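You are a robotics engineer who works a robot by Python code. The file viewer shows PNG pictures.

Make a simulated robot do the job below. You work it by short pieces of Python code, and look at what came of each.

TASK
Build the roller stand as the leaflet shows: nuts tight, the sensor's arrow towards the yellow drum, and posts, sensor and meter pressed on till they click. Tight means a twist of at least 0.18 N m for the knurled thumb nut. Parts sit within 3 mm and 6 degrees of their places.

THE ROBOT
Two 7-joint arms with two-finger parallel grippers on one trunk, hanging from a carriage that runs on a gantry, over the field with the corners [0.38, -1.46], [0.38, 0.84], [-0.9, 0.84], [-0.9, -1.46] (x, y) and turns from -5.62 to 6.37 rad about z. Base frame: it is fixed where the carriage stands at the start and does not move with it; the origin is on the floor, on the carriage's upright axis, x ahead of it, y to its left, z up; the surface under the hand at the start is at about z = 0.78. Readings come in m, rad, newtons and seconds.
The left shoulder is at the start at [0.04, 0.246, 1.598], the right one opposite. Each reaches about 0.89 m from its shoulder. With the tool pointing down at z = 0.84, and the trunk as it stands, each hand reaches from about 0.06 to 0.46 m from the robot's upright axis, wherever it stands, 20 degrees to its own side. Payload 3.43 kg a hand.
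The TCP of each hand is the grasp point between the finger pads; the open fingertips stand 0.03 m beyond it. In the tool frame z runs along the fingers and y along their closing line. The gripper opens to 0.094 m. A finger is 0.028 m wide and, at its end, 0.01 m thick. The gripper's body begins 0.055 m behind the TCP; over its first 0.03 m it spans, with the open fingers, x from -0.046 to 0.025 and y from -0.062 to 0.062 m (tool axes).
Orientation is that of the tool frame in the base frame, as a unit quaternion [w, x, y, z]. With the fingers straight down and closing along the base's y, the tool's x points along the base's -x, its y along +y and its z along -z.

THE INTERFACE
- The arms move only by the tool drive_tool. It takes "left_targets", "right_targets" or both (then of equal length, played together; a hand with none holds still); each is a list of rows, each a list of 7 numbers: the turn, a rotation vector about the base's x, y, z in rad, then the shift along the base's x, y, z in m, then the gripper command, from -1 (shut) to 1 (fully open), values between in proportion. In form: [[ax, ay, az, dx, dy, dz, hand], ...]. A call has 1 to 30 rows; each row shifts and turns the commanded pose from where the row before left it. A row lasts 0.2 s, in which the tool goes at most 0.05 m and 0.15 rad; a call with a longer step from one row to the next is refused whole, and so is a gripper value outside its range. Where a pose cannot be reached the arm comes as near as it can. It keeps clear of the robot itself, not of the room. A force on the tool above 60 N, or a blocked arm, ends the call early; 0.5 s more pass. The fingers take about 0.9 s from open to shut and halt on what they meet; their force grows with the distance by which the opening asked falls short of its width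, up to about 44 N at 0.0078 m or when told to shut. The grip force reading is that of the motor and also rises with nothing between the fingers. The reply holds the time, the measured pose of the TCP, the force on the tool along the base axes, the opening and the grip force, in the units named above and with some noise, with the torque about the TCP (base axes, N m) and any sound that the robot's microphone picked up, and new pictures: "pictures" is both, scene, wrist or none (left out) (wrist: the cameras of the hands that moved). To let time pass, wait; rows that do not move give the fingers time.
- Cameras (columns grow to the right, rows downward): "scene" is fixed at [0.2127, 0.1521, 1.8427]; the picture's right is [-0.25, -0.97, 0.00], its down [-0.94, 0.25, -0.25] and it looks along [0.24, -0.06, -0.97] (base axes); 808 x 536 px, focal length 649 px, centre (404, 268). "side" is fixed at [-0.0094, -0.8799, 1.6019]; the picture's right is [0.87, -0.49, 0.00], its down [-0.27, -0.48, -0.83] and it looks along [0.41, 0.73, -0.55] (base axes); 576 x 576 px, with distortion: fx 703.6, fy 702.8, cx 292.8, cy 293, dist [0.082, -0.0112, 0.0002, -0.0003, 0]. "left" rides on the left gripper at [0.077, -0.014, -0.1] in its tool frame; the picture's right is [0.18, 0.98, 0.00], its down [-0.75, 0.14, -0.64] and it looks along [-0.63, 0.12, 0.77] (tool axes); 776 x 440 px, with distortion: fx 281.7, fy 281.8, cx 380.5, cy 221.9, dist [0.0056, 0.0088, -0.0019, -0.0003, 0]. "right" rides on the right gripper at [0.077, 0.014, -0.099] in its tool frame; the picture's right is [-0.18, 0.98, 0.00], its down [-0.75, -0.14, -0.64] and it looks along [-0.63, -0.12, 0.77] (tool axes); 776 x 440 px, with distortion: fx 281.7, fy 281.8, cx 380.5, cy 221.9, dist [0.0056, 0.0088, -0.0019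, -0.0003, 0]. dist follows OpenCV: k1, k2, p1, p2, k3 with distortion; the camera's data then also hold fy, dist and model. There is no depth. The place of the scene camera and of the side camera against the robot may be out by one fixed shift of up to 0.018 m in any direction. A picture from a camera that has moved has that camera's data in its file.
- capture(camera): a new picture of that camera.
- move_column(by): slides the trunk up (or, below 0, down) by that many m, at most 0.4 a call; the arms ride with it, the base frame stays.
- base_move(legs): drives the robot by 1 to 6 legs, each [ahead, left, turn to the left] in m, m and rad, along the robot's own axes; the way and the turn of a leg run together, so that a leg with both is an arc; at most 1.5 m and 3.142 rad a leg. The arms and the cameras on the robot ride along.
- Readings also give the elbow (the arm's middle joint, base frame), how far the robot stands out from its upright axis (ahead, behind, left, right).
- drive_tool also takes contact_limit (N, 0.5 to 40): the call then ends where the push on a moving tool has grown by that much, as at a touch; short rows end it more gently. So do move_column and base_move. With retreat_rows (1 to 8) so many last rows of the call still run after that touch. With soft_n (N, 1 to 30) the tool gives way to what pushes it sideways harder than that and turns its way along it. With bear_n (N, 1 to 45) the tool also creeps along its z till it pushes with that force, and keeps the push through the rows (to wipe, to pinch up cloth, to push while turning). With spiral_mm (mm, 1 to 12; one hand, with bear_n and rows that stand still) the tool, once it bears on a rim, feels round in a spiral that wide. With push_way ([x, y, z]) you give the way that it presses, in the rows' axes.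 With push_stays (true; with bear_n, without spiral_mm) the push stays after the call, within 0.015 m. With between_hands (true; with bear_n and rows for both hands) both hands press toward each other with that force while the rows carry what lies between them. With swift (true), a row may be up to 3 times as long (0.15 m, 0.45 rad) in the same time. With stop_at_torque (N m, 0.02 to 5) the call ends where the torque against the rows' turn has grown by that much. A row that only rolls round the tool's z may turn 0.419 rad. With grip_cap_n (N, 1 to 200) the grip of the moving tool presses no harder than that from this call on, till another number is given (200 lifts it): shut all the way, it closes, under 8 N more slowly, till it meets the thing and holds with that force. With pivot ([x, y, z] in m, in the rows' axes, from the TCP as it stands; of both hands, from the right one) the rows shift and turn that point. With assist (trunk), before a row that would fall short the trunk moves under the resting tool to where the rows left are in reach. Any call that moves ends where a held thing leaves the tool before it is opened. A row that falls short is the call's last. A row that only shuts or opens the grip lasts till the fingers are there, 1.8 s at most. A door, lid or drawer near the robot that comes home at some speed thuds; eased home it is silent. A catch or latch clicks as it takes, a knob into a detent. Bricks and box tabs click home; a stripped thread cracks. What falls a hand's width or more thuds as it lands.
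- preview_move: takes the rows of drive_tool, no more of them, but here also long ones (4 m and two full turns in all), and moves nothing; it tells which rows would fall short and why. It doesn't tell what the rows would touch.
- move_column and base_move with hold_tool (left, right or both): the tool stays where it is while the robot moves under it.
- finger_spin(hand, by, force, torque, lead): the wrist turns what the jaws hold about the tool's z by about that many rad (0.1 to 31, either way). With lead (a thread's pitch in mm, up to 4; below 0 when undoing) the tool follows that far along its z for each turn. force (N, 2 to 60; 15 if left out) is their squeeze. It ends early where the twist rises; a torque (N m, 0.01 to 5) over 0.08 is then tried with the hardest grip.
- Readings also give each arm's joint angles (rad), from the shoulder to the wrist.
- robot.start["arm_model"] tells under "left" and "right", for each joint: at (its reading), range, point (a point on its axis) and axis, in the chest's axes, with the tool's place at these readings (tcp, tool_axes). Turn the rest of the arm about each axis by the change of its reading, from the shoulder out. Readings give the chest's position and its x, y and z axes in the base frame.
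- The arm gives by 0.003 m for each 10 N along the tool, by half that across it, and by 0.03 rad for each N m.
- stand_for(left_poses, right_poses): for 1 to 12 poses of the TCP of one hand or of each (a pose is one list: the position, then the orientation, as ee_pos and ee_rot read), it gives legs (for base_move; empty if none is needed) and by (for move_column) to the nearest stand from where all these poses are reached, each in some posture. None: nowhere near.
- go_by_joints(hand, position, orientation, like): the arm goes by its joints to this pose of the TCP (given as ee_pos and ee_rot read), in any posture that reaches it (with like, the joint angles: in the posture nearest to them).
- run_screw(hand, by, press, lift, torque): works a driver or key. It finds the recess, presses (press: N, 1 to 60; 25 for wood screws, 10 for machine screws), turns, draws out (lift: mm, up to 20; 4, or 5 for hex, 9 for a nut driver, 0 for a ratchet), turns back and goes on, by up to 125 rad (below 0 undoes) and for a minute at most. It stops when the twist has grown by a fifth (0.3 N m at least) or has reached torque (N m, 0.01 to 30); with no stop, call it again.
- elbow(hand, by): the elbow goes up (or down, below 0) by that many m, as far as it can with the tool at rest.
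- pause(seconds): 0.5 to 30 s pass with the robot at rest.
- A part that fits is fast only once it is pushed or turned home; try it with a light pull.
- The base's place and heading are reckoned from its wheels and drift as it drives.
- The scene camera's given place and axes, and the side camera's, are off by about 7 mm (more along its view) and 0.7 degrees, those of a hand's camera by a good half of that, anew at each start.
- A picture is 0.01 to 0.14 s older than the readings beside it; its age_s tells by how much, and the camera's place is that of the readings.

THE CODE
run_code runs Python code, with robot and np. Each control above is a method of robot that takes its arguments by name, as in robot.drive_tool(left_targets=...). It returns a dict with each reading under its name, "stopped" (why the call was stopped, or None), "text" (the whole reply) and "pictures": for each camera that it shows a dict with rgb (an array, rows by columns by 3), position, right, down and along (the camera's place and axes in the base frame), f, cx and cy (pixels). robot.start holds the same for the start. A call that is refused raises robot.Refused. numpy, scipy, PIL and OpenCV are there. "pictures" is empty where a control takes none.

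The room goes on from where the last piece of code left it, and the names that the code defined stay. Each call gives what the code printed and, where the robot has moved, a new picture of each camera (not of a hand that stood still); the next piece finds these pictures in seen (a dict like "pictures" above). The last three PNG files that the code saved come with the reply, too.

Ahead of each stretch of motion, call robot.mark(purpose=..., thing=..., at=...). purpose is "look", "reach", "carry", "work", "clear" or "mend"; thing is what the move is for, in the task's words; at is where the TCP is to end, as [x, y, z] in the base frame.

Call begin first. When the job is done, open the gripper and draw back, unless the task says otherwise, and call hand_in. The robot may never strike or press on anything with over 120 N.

Request:
begin()

```text
The code runs in /workdir/runs/start0.
clock: 0.0
left_ee_pos: [0.4376, 0.1518, 1.1232]
left_ee_rot: [0.0, 0.0, 1.0, 0.0]
left_wrist_force: [-0.2, 0.6, 0.4]
left_moment: [-0.01, 0.02, 0.01]
left_width: 0.0938
left_gripper_force: 0.1
left_joint angles: [0.058, -0.007, -0.246, 1.74, 0.031, -1.798, 0.216]
left_elbow: [0.0898, 0.2387, 1.2644]
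right_ee_pos: [0.5447, -0.2423, 1.0898]
right_ee_rot: [0.0, -0.001, 1.0, 0.0]
right_wrist_force: [-0.5, -0.9, -0.4]
right_moment: [0.01, 0.02, 0.01]
right_width: 0.0938
right_gripper_force: 0.1
right_joint angles: [0.339, -0.003, -0.003, 1.292, -0.01, -1.632, 0.016]
right_elbow: [0.183, -0.2418, 1.2884]
trunk travel left (down, up): [-0.751, 0.03]
robot x, y, heading: [-0.0032, 0.0018, -0.0]
stands out: [0.591, 0.094, 0.304, 0.304]
chest position: [0.0004, 0.0004, 1.5993]
chest axes: [[1.0, 0.0, 0.0], [0.0, 1.0, 0.0], [0.0, 0.0, 1.0]]
at 0 s; pictures: scene, right, left, side
```

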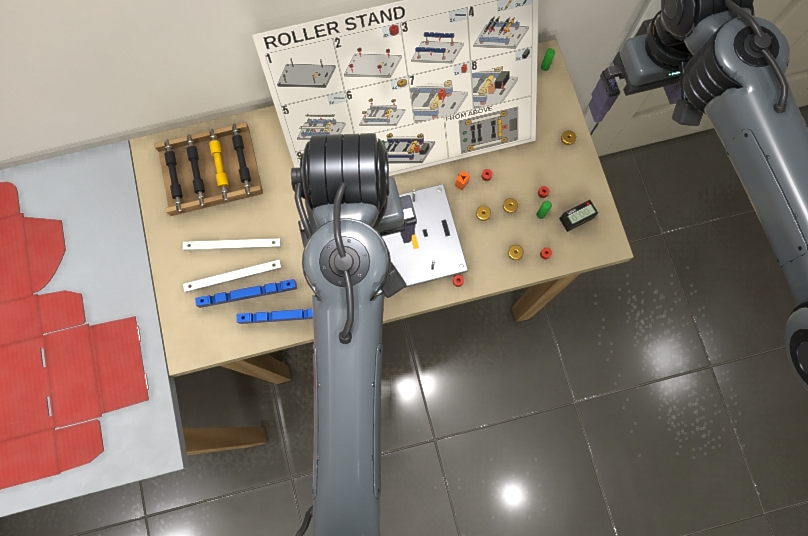

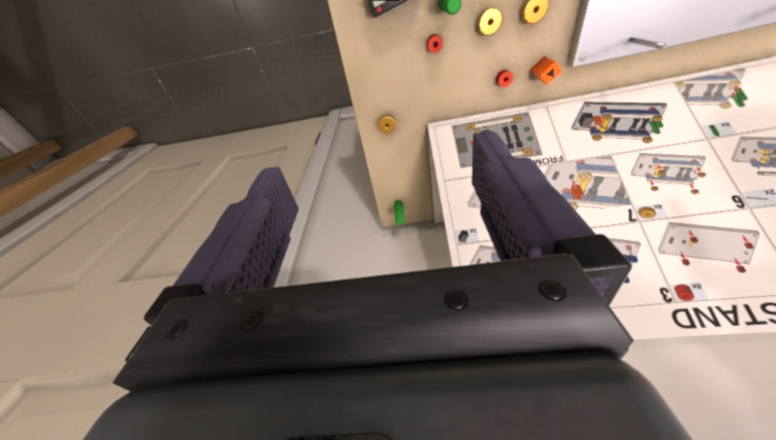

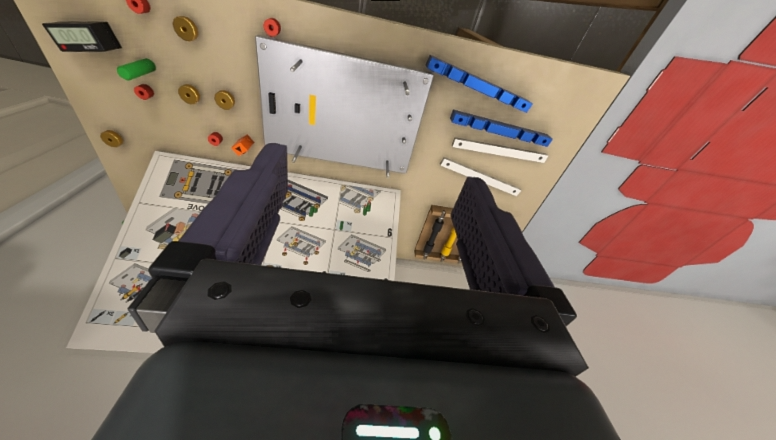

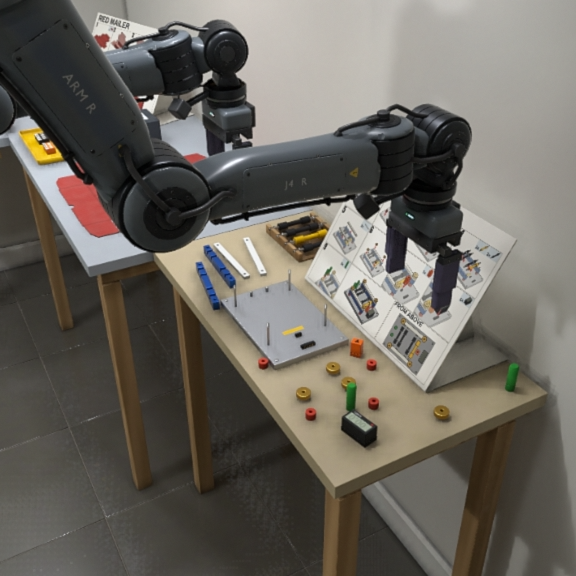

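```python
from PIL import Image
import cv2, os
print(robot.start.keys())
for k,v in robot.start['pictures'].items():
    print(k,{a:(b if a!='rgb' else b.shape) for a,b in v.items()})
print(robot.start['arm_model'])
print([m for m in dir(robot) if not m.startswith('_')])
def crop(p,box,s,name):
    rgb = p['rgb'] if isinstance(p,dict) else p
    im=Image.fromarray(rgb).crop(box)
    im=im.resize((int(im.width*s),int(im.height*s)),Image.BICUBIC); im.save(name); return im
P0=robot.start['pictures']
crop(P0['scene'],(245,0,555,190),5,'a.png')
crop(P0['side'],(290,180,530,400),5,'b.png')
Image.fromarray(P0['right']['rgb']).rotate(180).crop((0,80,370,400)).resize((1480,1280),Image.BICUBIC).save('c.png')
print(os.getcwd(), os.listdir('.'))
```

```text
dict_keys(['stopped', 'text', 'clock', 'left_ee_pos', 'left_ee_rot', 'left_wrist_force', 'left_moment', 'left_width', 'left_gripper_force', 'left_joint angles', 'left_elbow', 'right_ee_pos', 'right_ee_rot', 'right_wrist_force', 'right_moment', 'right_width', 'right_gripper_force', 'right_joint angles', 'right_elbow', 'trunk travel left (down, up)', 'robot x, y, heading', 'stands out', 'chest position', 'chest axes', 'pictures', 'arm_model'])
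scene {'position': array([0.2127, 0.1521, 1.8427]), 'right': array([-0.2543, -0.9671,  0.    ]), 'down': array([-0.937 ,  0.2463, -0.2477]), 'along': array([ 0.2396, -0.063 , -0.9688]), 'f': 649.2, 'cx': 404.0, 'cy': 268.0, 'age_s': 0.096, 'rgb': (536, 808, 3)}
right {'position': array([ 0.4674, -0.2277,  1.1881]), 'right': array([0.1848, 0.9828, 0.0017]), 'down': array([ 0.754 , -0.1428,  0.6411]), 'along': array([ 0.6303, -0.1172, -0.7675]), 'f': 281.7, 'cx': 380.5, 'cy': 221.9, 'fy': 281.8, 'dist': array([ 0.0056,  0.0088, -0.0019, -0.0003,  0.    ]), 'model': 'radial', 'age_s': 0.028, 'rgb': (440, 776, 3)}
left {'position': array([0.3612, 0.1364, 1.2216]), 'right': array([-0.1856,  0.9826, -0.0012]), 'down': array([0.7529, 0.143 , 0.6425]), 'along': array([ 0.6315,  0.1183, -0.7663]), 'f': 281.7, 'cx': 380.5, 'cy': 221.9, 'fy': 281.8, 'dist': array([ 0.0056,  0.0088, -0.0019, -0.0003,  0.    ]), 'model': 'radial', 'age_s': 0.034, 'rgb': (440, 776, 3)}
side {'position': array([-0.0094, -0.8799,  1.6019]), 'right': array([ 0.8728, -0.4882,  0.    ]), 'down': array([-0.2697, -0.4823, -0.8335]), 'along': array([ 0.4069,  0.7274, -0.5526]), 'f': 703.6, 'cx': 292.8, 'cy': 293.0, 'fy': 702.8, 'dist': array([ 0.082 , -0.0112,  0.0002, -0.0003,  0.    ]), 'model': 'radial', 'age_s': 0.106, 'rgb': (576, 576, 3)}
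{'left': {'at': [0.0569, -0.00716, -0.24662, 1.74027, 0.03124, -1.79751, 0.2159], 'range': [[-1.15192, 2.96706], [-0.40143, 2.56563], [-2.56563, 2.56563], [0.03491, 2.51327], [-1.46608, 1.46608], [-2.00713, 2.00713], [-3.00197, 3.00197]], 'point': [[0.04, 0.1732, 0.0], [0.04, 0.2462, 0.0], [0.0458, 0.2455, -0.1015], [0.0896, 0.2362, -0.3364], [0.3638, 0.1669, -0.3034], [0.4382, 0.1506, -0.2858], [0.4382, 0.1506, -0.3408]], 'axis': [[0.0, -1.0, 0.0], [0.9984, 0.0, 0.0569], [-0.0569, 0.0071, 0.9984], [-0.2441, -0.9697, -0.007], [-0.2195, 0.0482, 0.9744], [-0.2143, -0.9768, 0.0], [0.0001, 0.0, 1.0]], 'slides': [False, False, False, False, False, False, False], 'tcp': [0.4382, 0.1506, -0.4758], 'tool_axes': [[-1.0, 0.0001, 0.0001], [0.0001, 1.0, 0.0], [-0.0001, 0.0, -1.0]]}, 'right': {'at': [0.33912, -0.00297, -0.00419, 1.29207, -0.01012, -1.63118, 0.01501], 'range': [[-1.15192, 2.96706], [-0.40143, 2.56563], [-2.56563, 2.56563], [0.03491, 2.51327], [-1.46608, 1.46608], [-2.00713, 2.00713], [-3.00197, 3.00197]], 'point': [[0.04, -0.1732, 0.0], [0.04, -0.2462, 0.0], [0.0738, -0.2459, -0.0958], [0.1822, -0.2451, -0.3091], [0.4666, -0.2436, -0.3232], [0.5446, -0.2425, -0.3185], [0.5446, -0.2424, -0.3735]], 'axis': [[0.0, -1.0, 0.0], [-0.9431, 0.0, -0.3326], [0.3326, 0.0029, -0.9431], [0.0049, -1.0, -0.0013], [0.0603, 0.0016, -0.9982], [0.015, -0.9999, -0.0007], [0.0, 0.0007, -1.0]], 'slides': [False, False, False, False, False, False, False], 'tcp': [0.5446, -0.2423, -0.5085], 'tool_axes': [[-1.0, 0.0001, 0.0], [0.0001, 1.0, 0.0007], [0.0, 0.0007, -1.0]]}}
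['Refused', 'start']
/workdir/runs/start0 ['now.json', '.link', '.new', 'a.png', '.mark', 'c.png', '.shown', 'printed.txt', 'pics', 'b.png']
at 0 s; pictures: a.png, b.png, c.png
```

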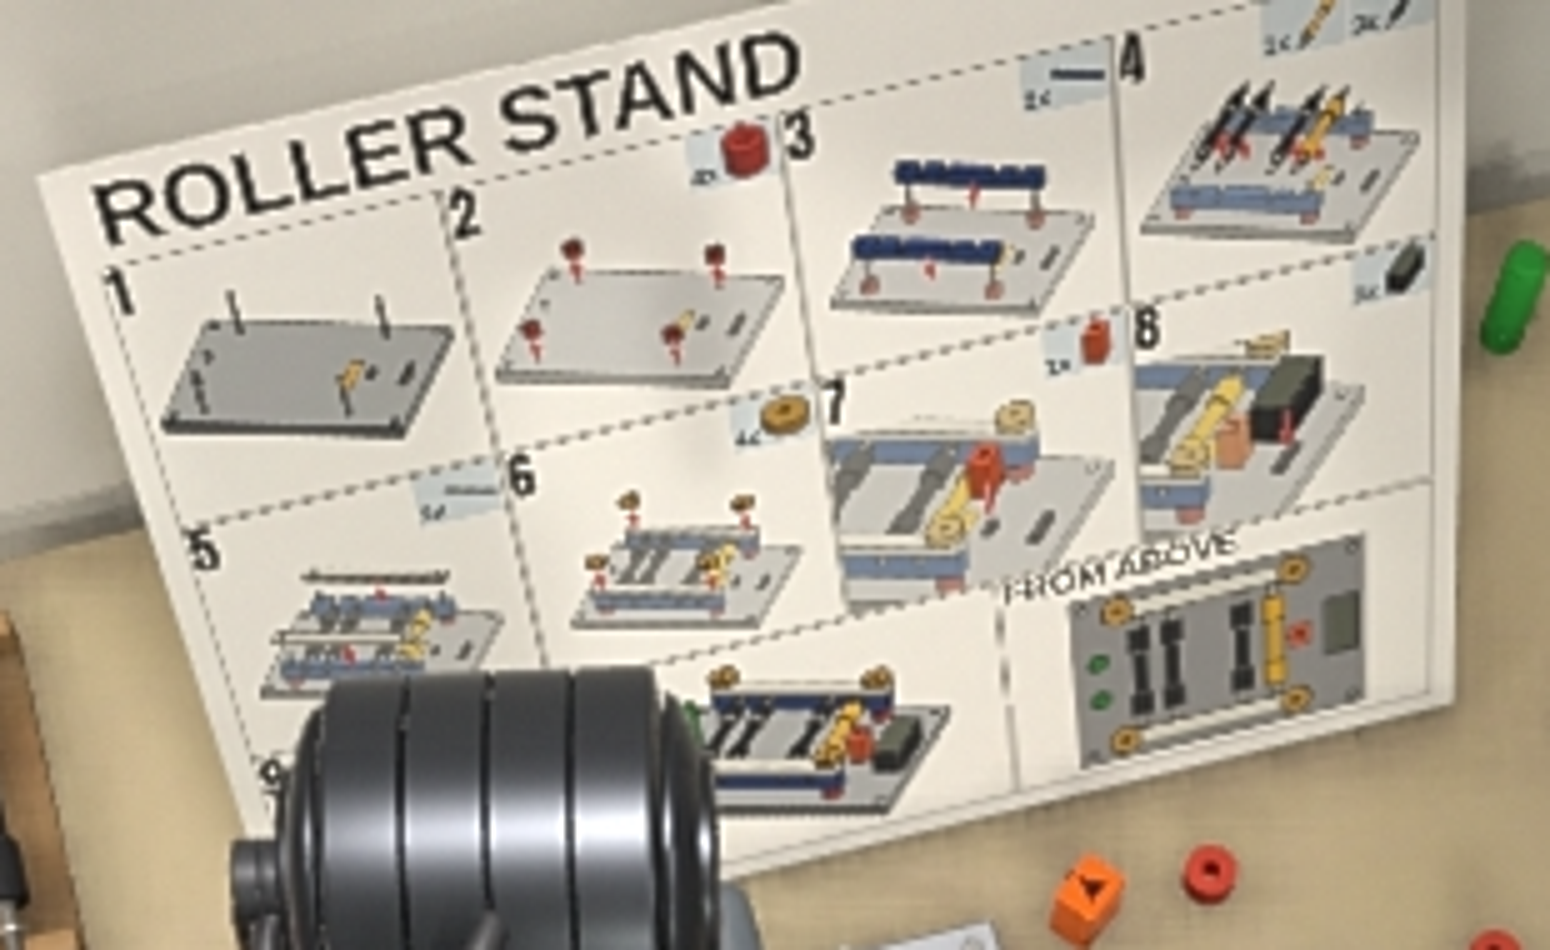

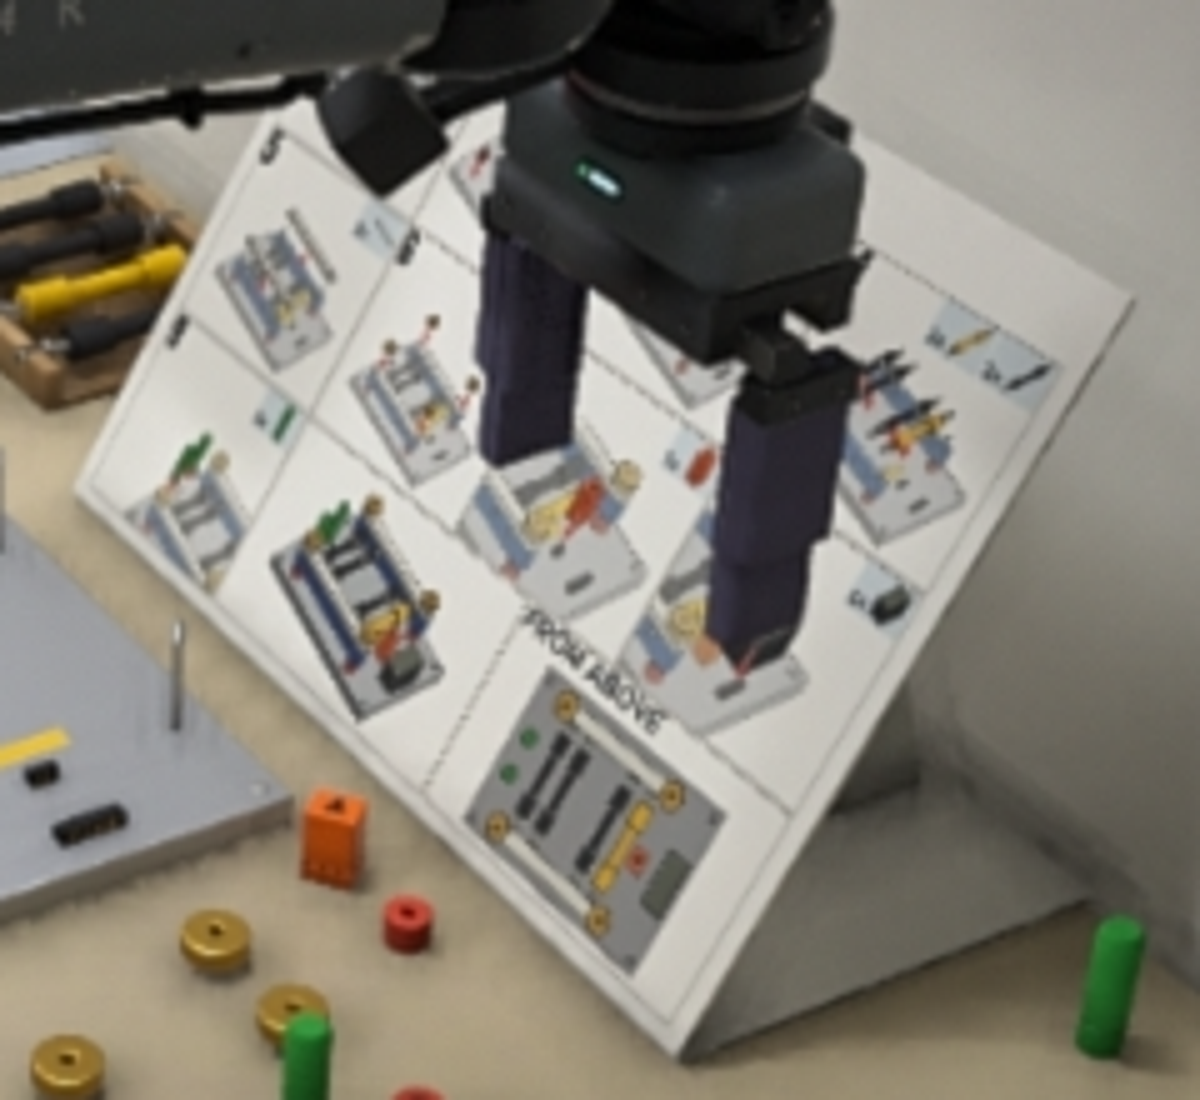

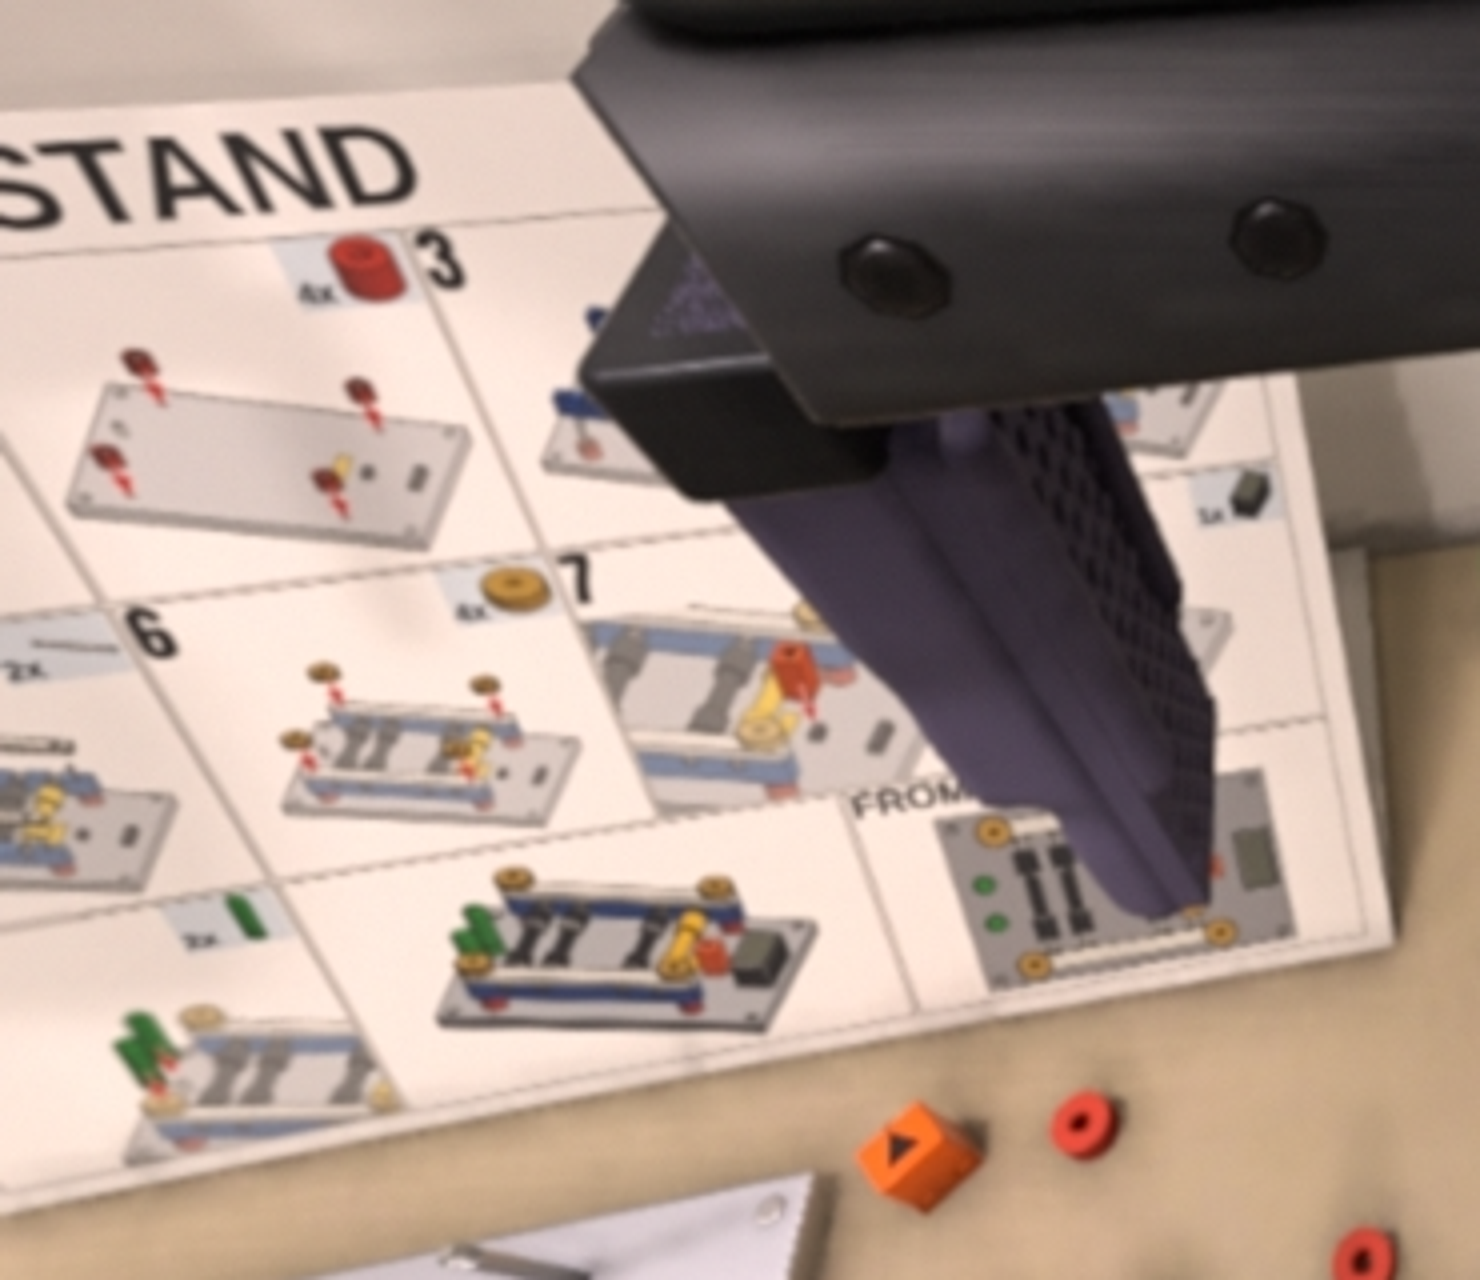

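```python
crop(P0['scene'],(140,110,330,340),6,'a.png')
crop(P0['scene'],(380,110,640,310),6,'b.png')
crop(P0['left'],(240,10,570,270),5,'c.png')
```

```text
at 0 s; pictures: a.png, b.png, c.png
```

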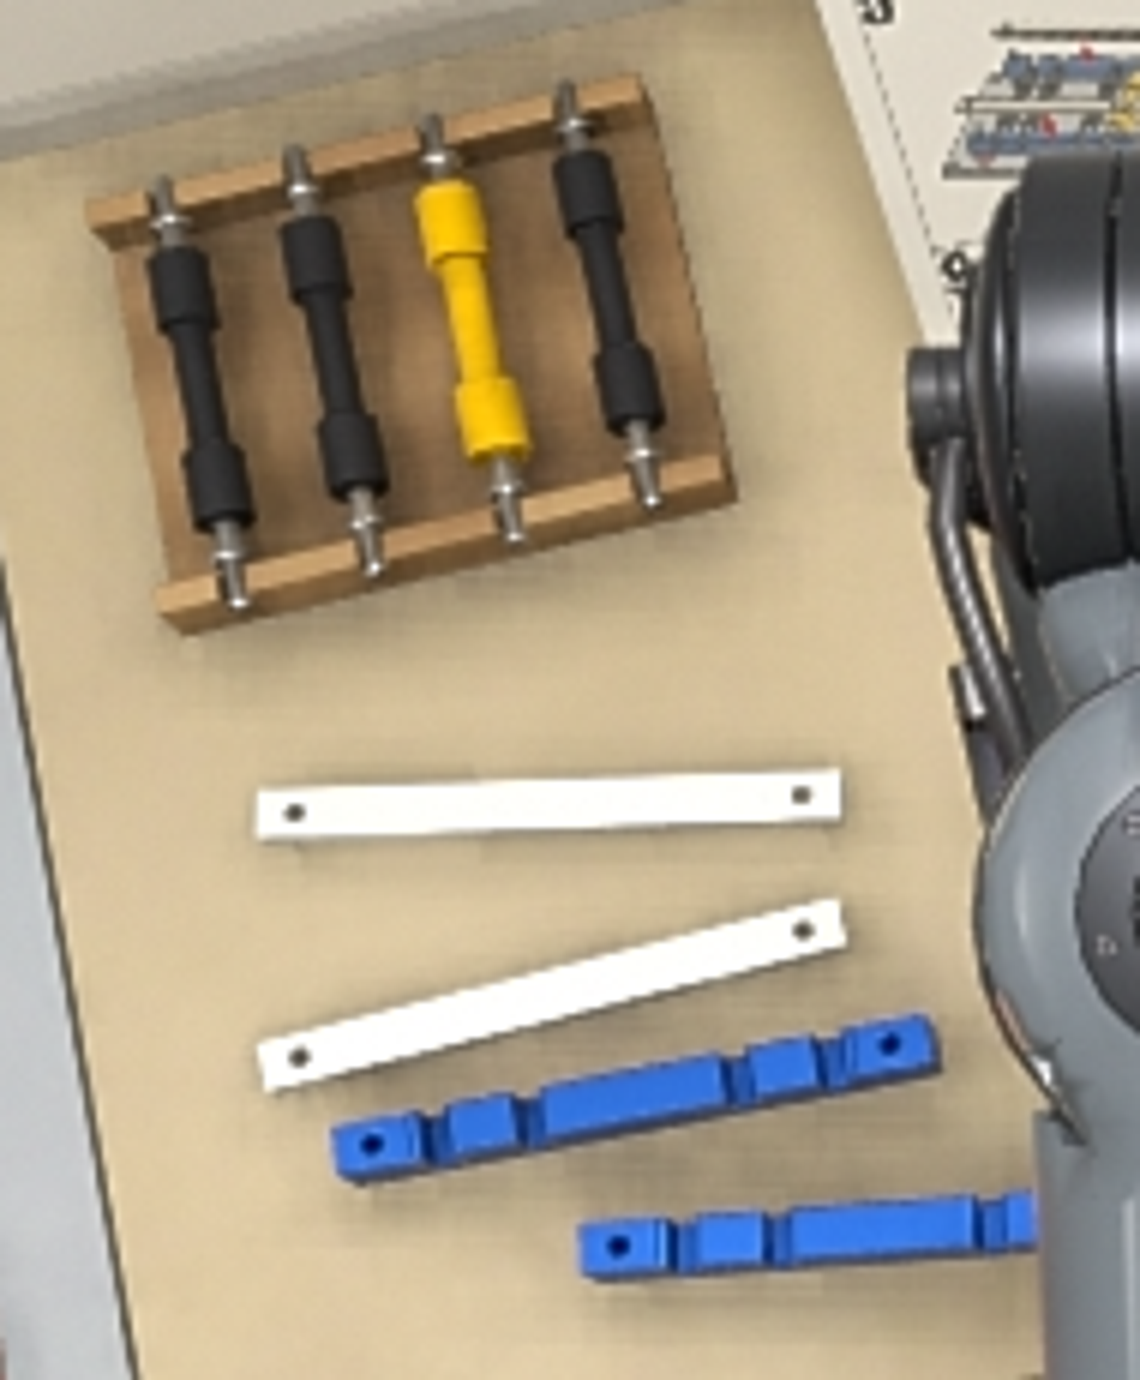

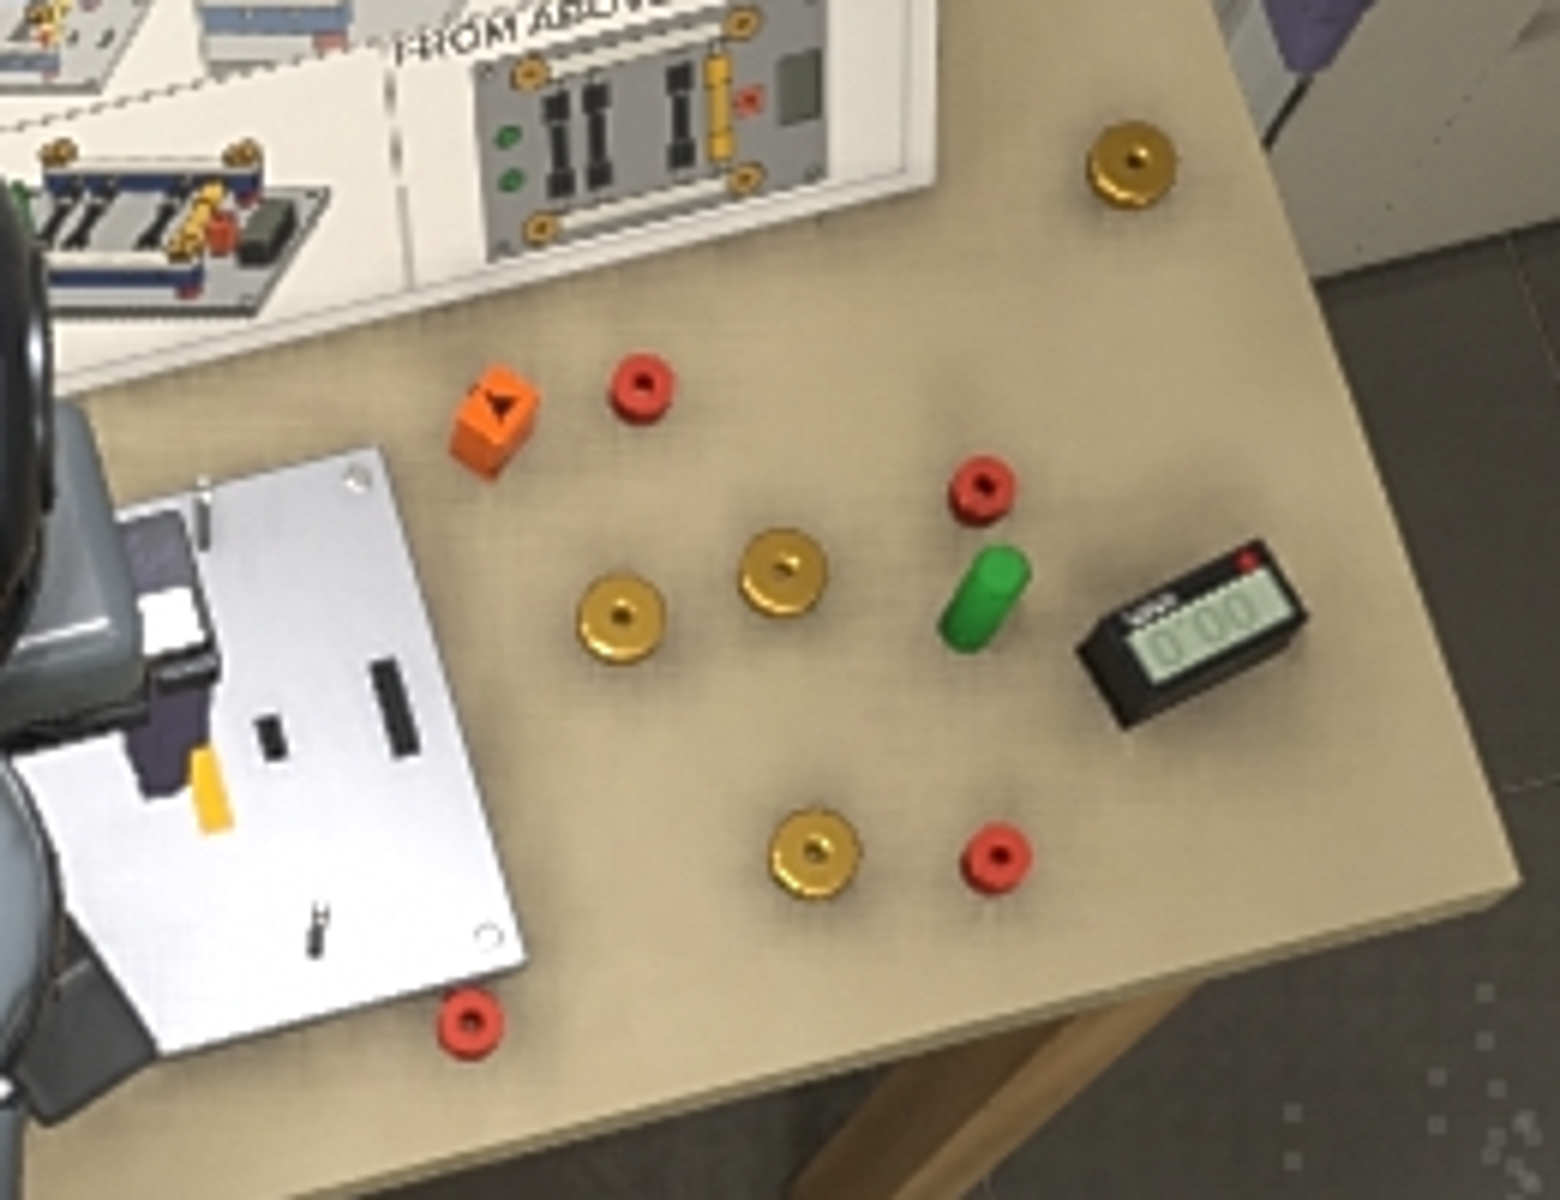

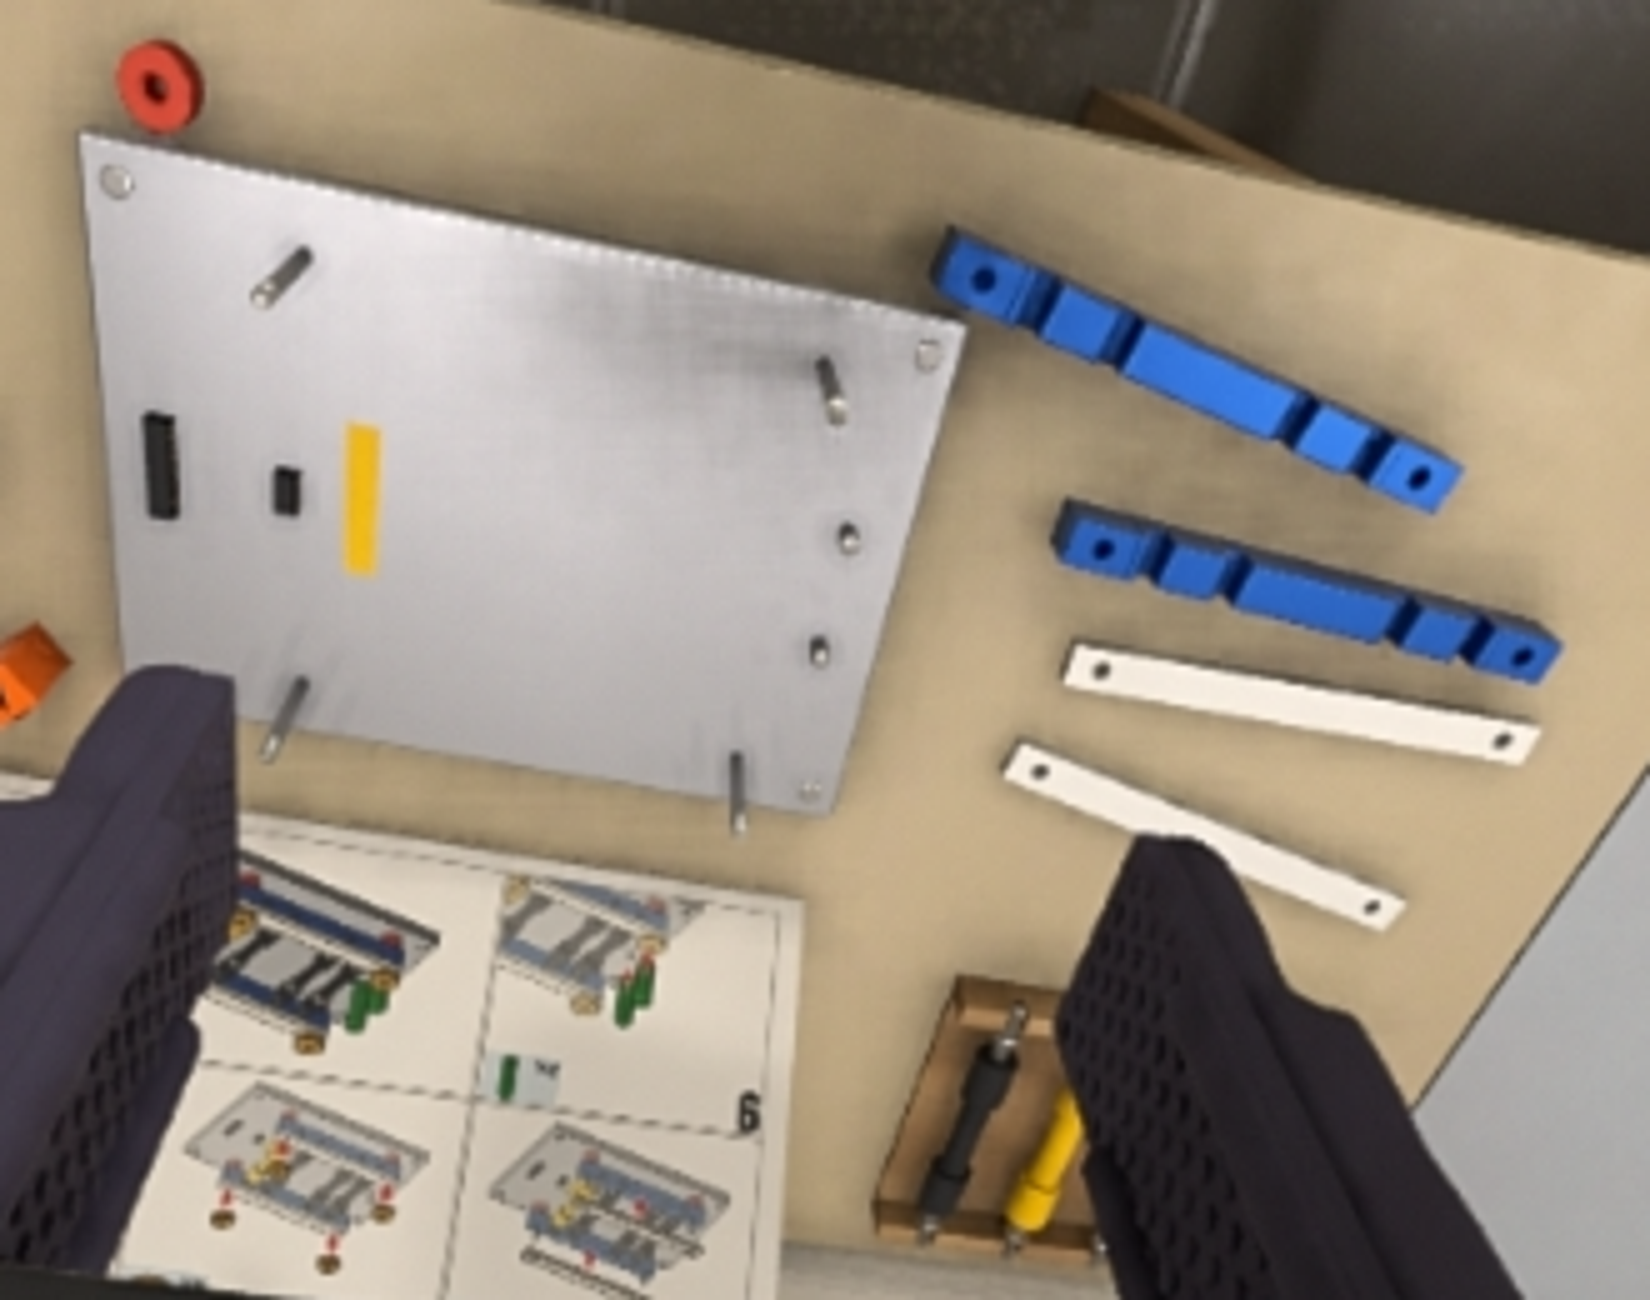

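```python
crop(P0['side'],(180,200,350,380),8,'a.png')
crop(P0['side'],(240,320,470,460),7,'b.png')
crop(P0['scene'],(440,90,540,165),14,'c.png')
```

```text
at 0 s; pictures: a.png, b.png, c.png
```

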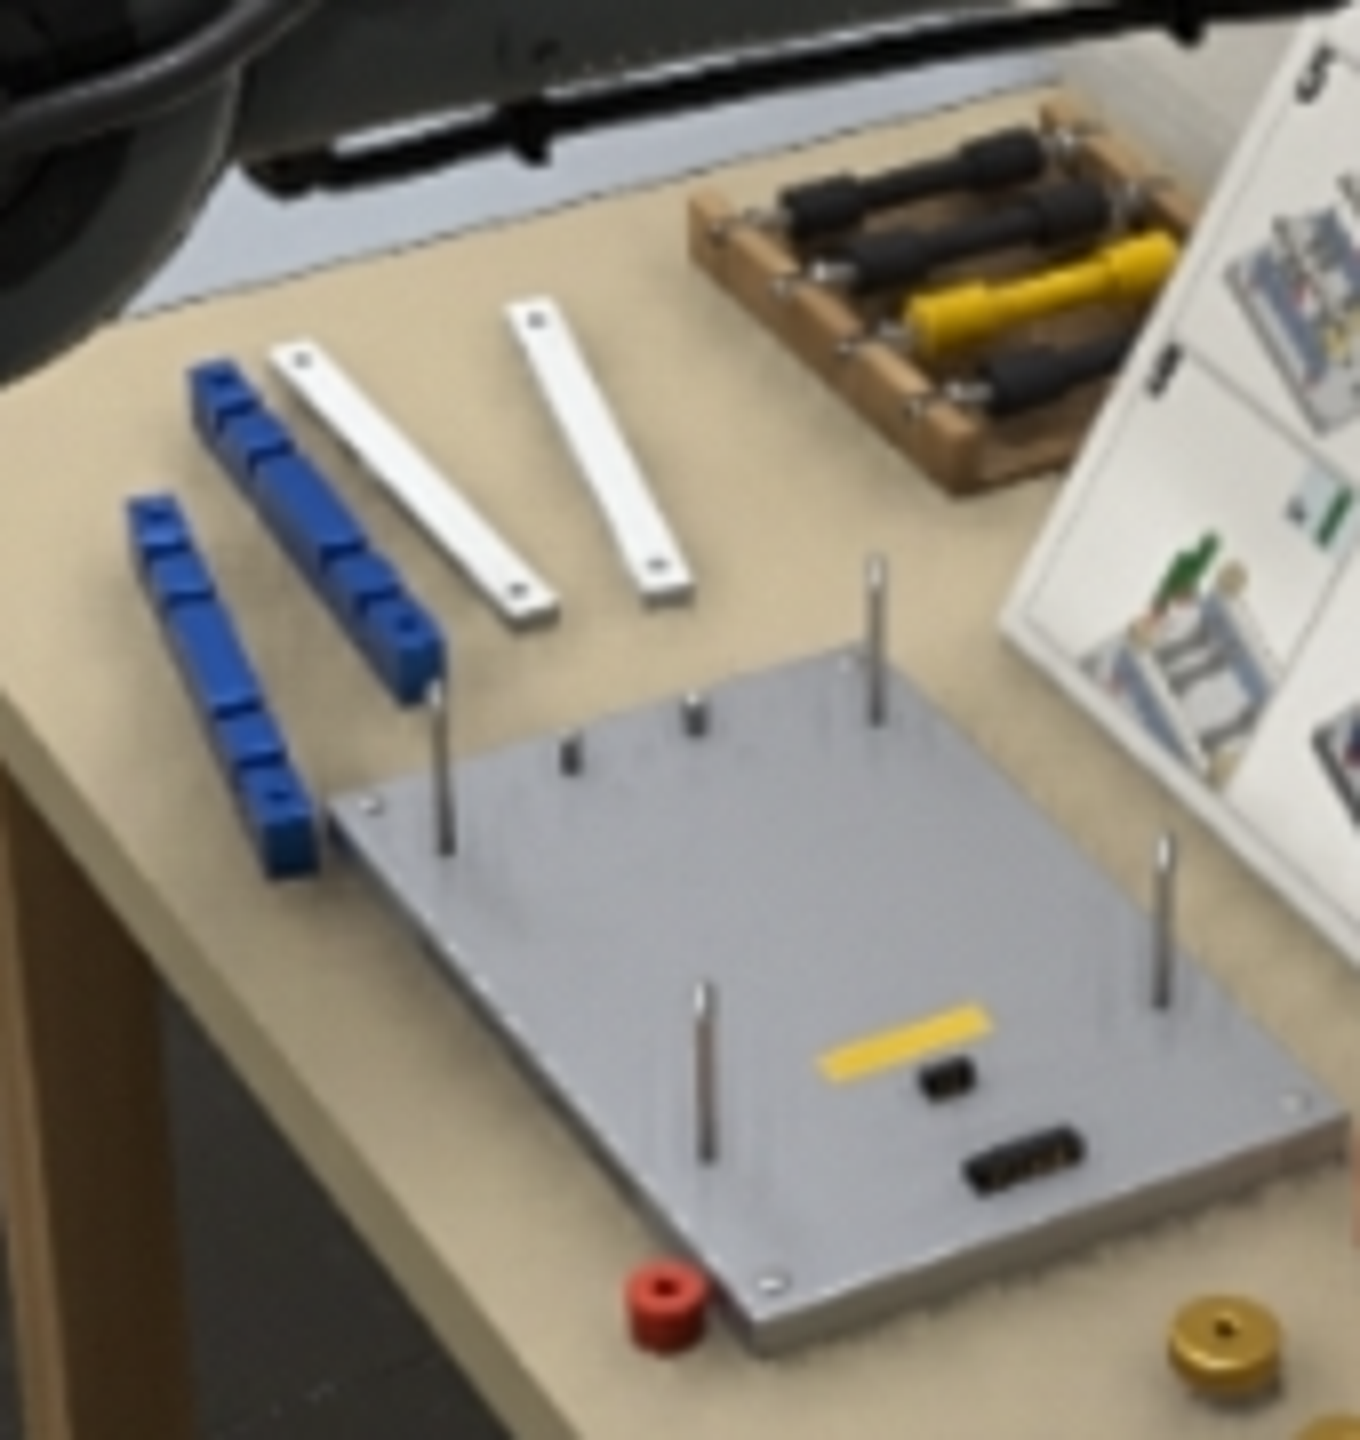

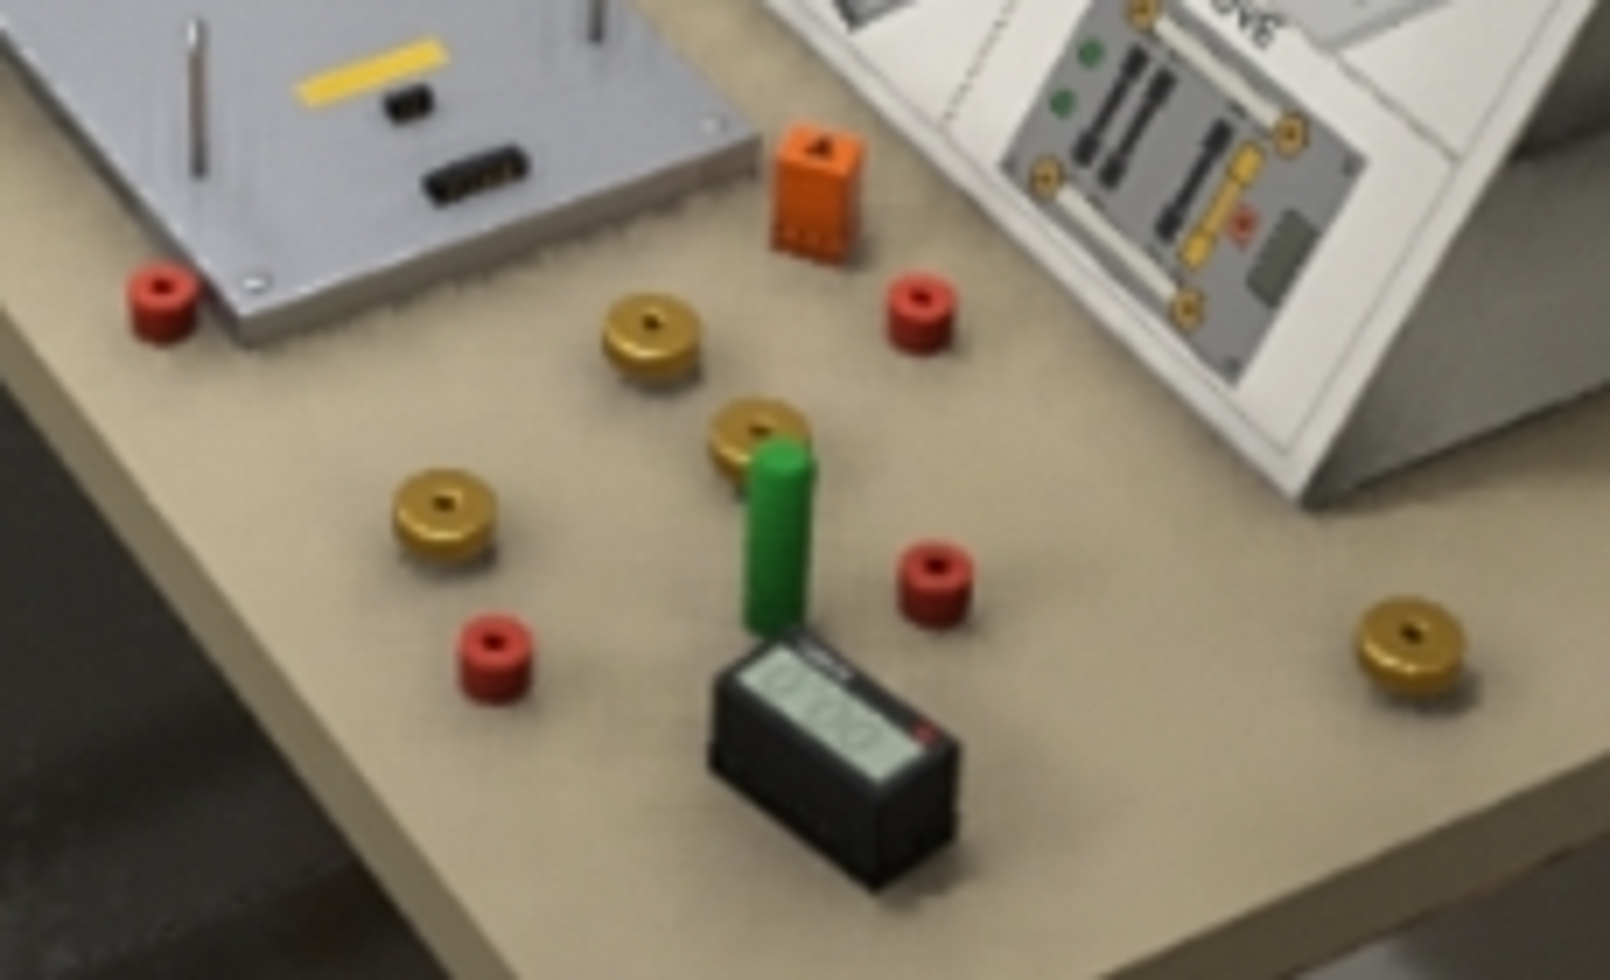

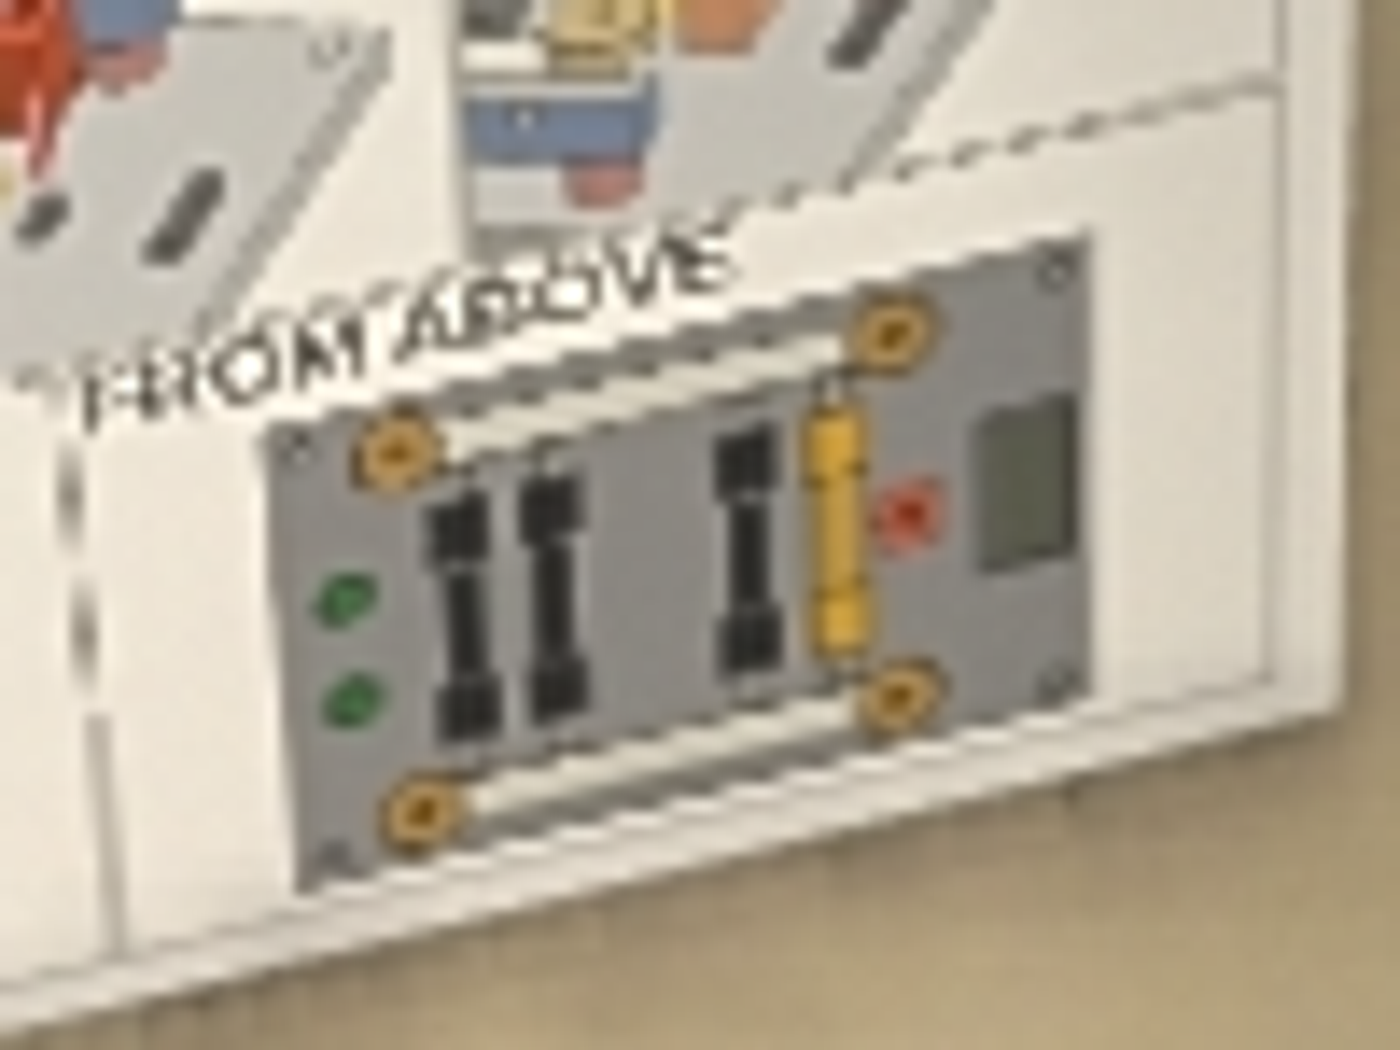

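```python
import numpy as np, cv2, json, pickle
from PIL import Image, ImageDraw
from scipy.spatial.transform import Rotation as Rot
from scipy.optimize import least_squares
r=robot.capture(camera='scene')
print(r.keys()); print(r['text'])
def cap(cam,n=4):
    ims=[]; 
    for i in range(n):
        r=robot.capture(camera=cam); p=r['pictures'][cam]; ims.append(p['rgb'].astype(np.float32))
    q=dict(p); q['rgb']=np.clip(np.mean(ims,0)+.5,0,255).astype(np.uint8); q['cam']=cam
    q['r']={k:v for k,v in r.items() if k not in('pictures',)}
    return q
V0={c:cap(c,4) for c in ['scene','side','left','right']}
for c in V0: print(c,{a:b for a,b in V0[c].items() if a not in('rgb','r')})
print(V0['left']['r'])
```

```text
dict_keys(['stopped', 'text', 'taken', 'pictures'])
taken
scene {'position': array([0.2127, 0.1521, 1.8427]), 'right': array([-0.2543, -0.9671,  0.    ]), 'down': array([-0.937 ,  0.2463, -0.2477]), 'along': array([ 0.2396, -0.063 , -0.9688]), 'f': 649.2, 'cx': 404.0, 'cy': 268.0, 'age_s': 0.096, 'cam': 'scene'}
side {'position': array([-0.0094, -0.8799,  1.6019]), 'right': array([ 0.8728, -0.4882,  0.    ]), 'down': array([-0.2697, -0.4823, -0.8335]), 'along': array([ 0.4069,  0.7274, -0.5526]), 'f': 703.6, 'cx': 292.8, 'cy': 293.0, 'fy': 702.8, 'dist': array([ 0.082 , -0.0112,  0.0002, -0.0003,  0.    ]), 'model': 'radial', 'age_s': 0.106, 'cam': 'side'}
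left {'position': array([0.3612, 0.1364, 1.2216]), 'right': array([-0.1856,  0.9826, -0.0012]), 'down': array([0.7529, 0.143 , 0.6425]), 'along': array([ 0.6315,  0.1183, -0.7663]), 'f': 281.7, 'cx': 380.5, 'cy': 221.9, 'fy': 281.8, 'dist': array([ 0.0056,  0.0088, -0.0019, -0.0003,  0.    ]), 'model': 'radial', 'age_s': 0.034, 'cam': 'left'}
right {'position': array([ 0.4674, -0.2277,  1.1881]), 'right': array([0.1848, 0.9828, 0.0017]), 'down': array([ 0.754 , -0.1428,  0.6411]), 'along': array([ 0.6303, -0.1172, -0.7675]), 'f': 281.7, 'cx': 380.5, 'cy': 221.9, 'fy': 281.8, 'dist': array([ 0.0056,  0.0088, -0.0019, -0.0003,  0.    ]), 'model': 'radial', 'age_s': 0.028, 'cam': 'right'}
{'stopped': None, 'text': 'taken', 'taken': ''}
at 0 s; pictures: none, as the robot has not moved
```

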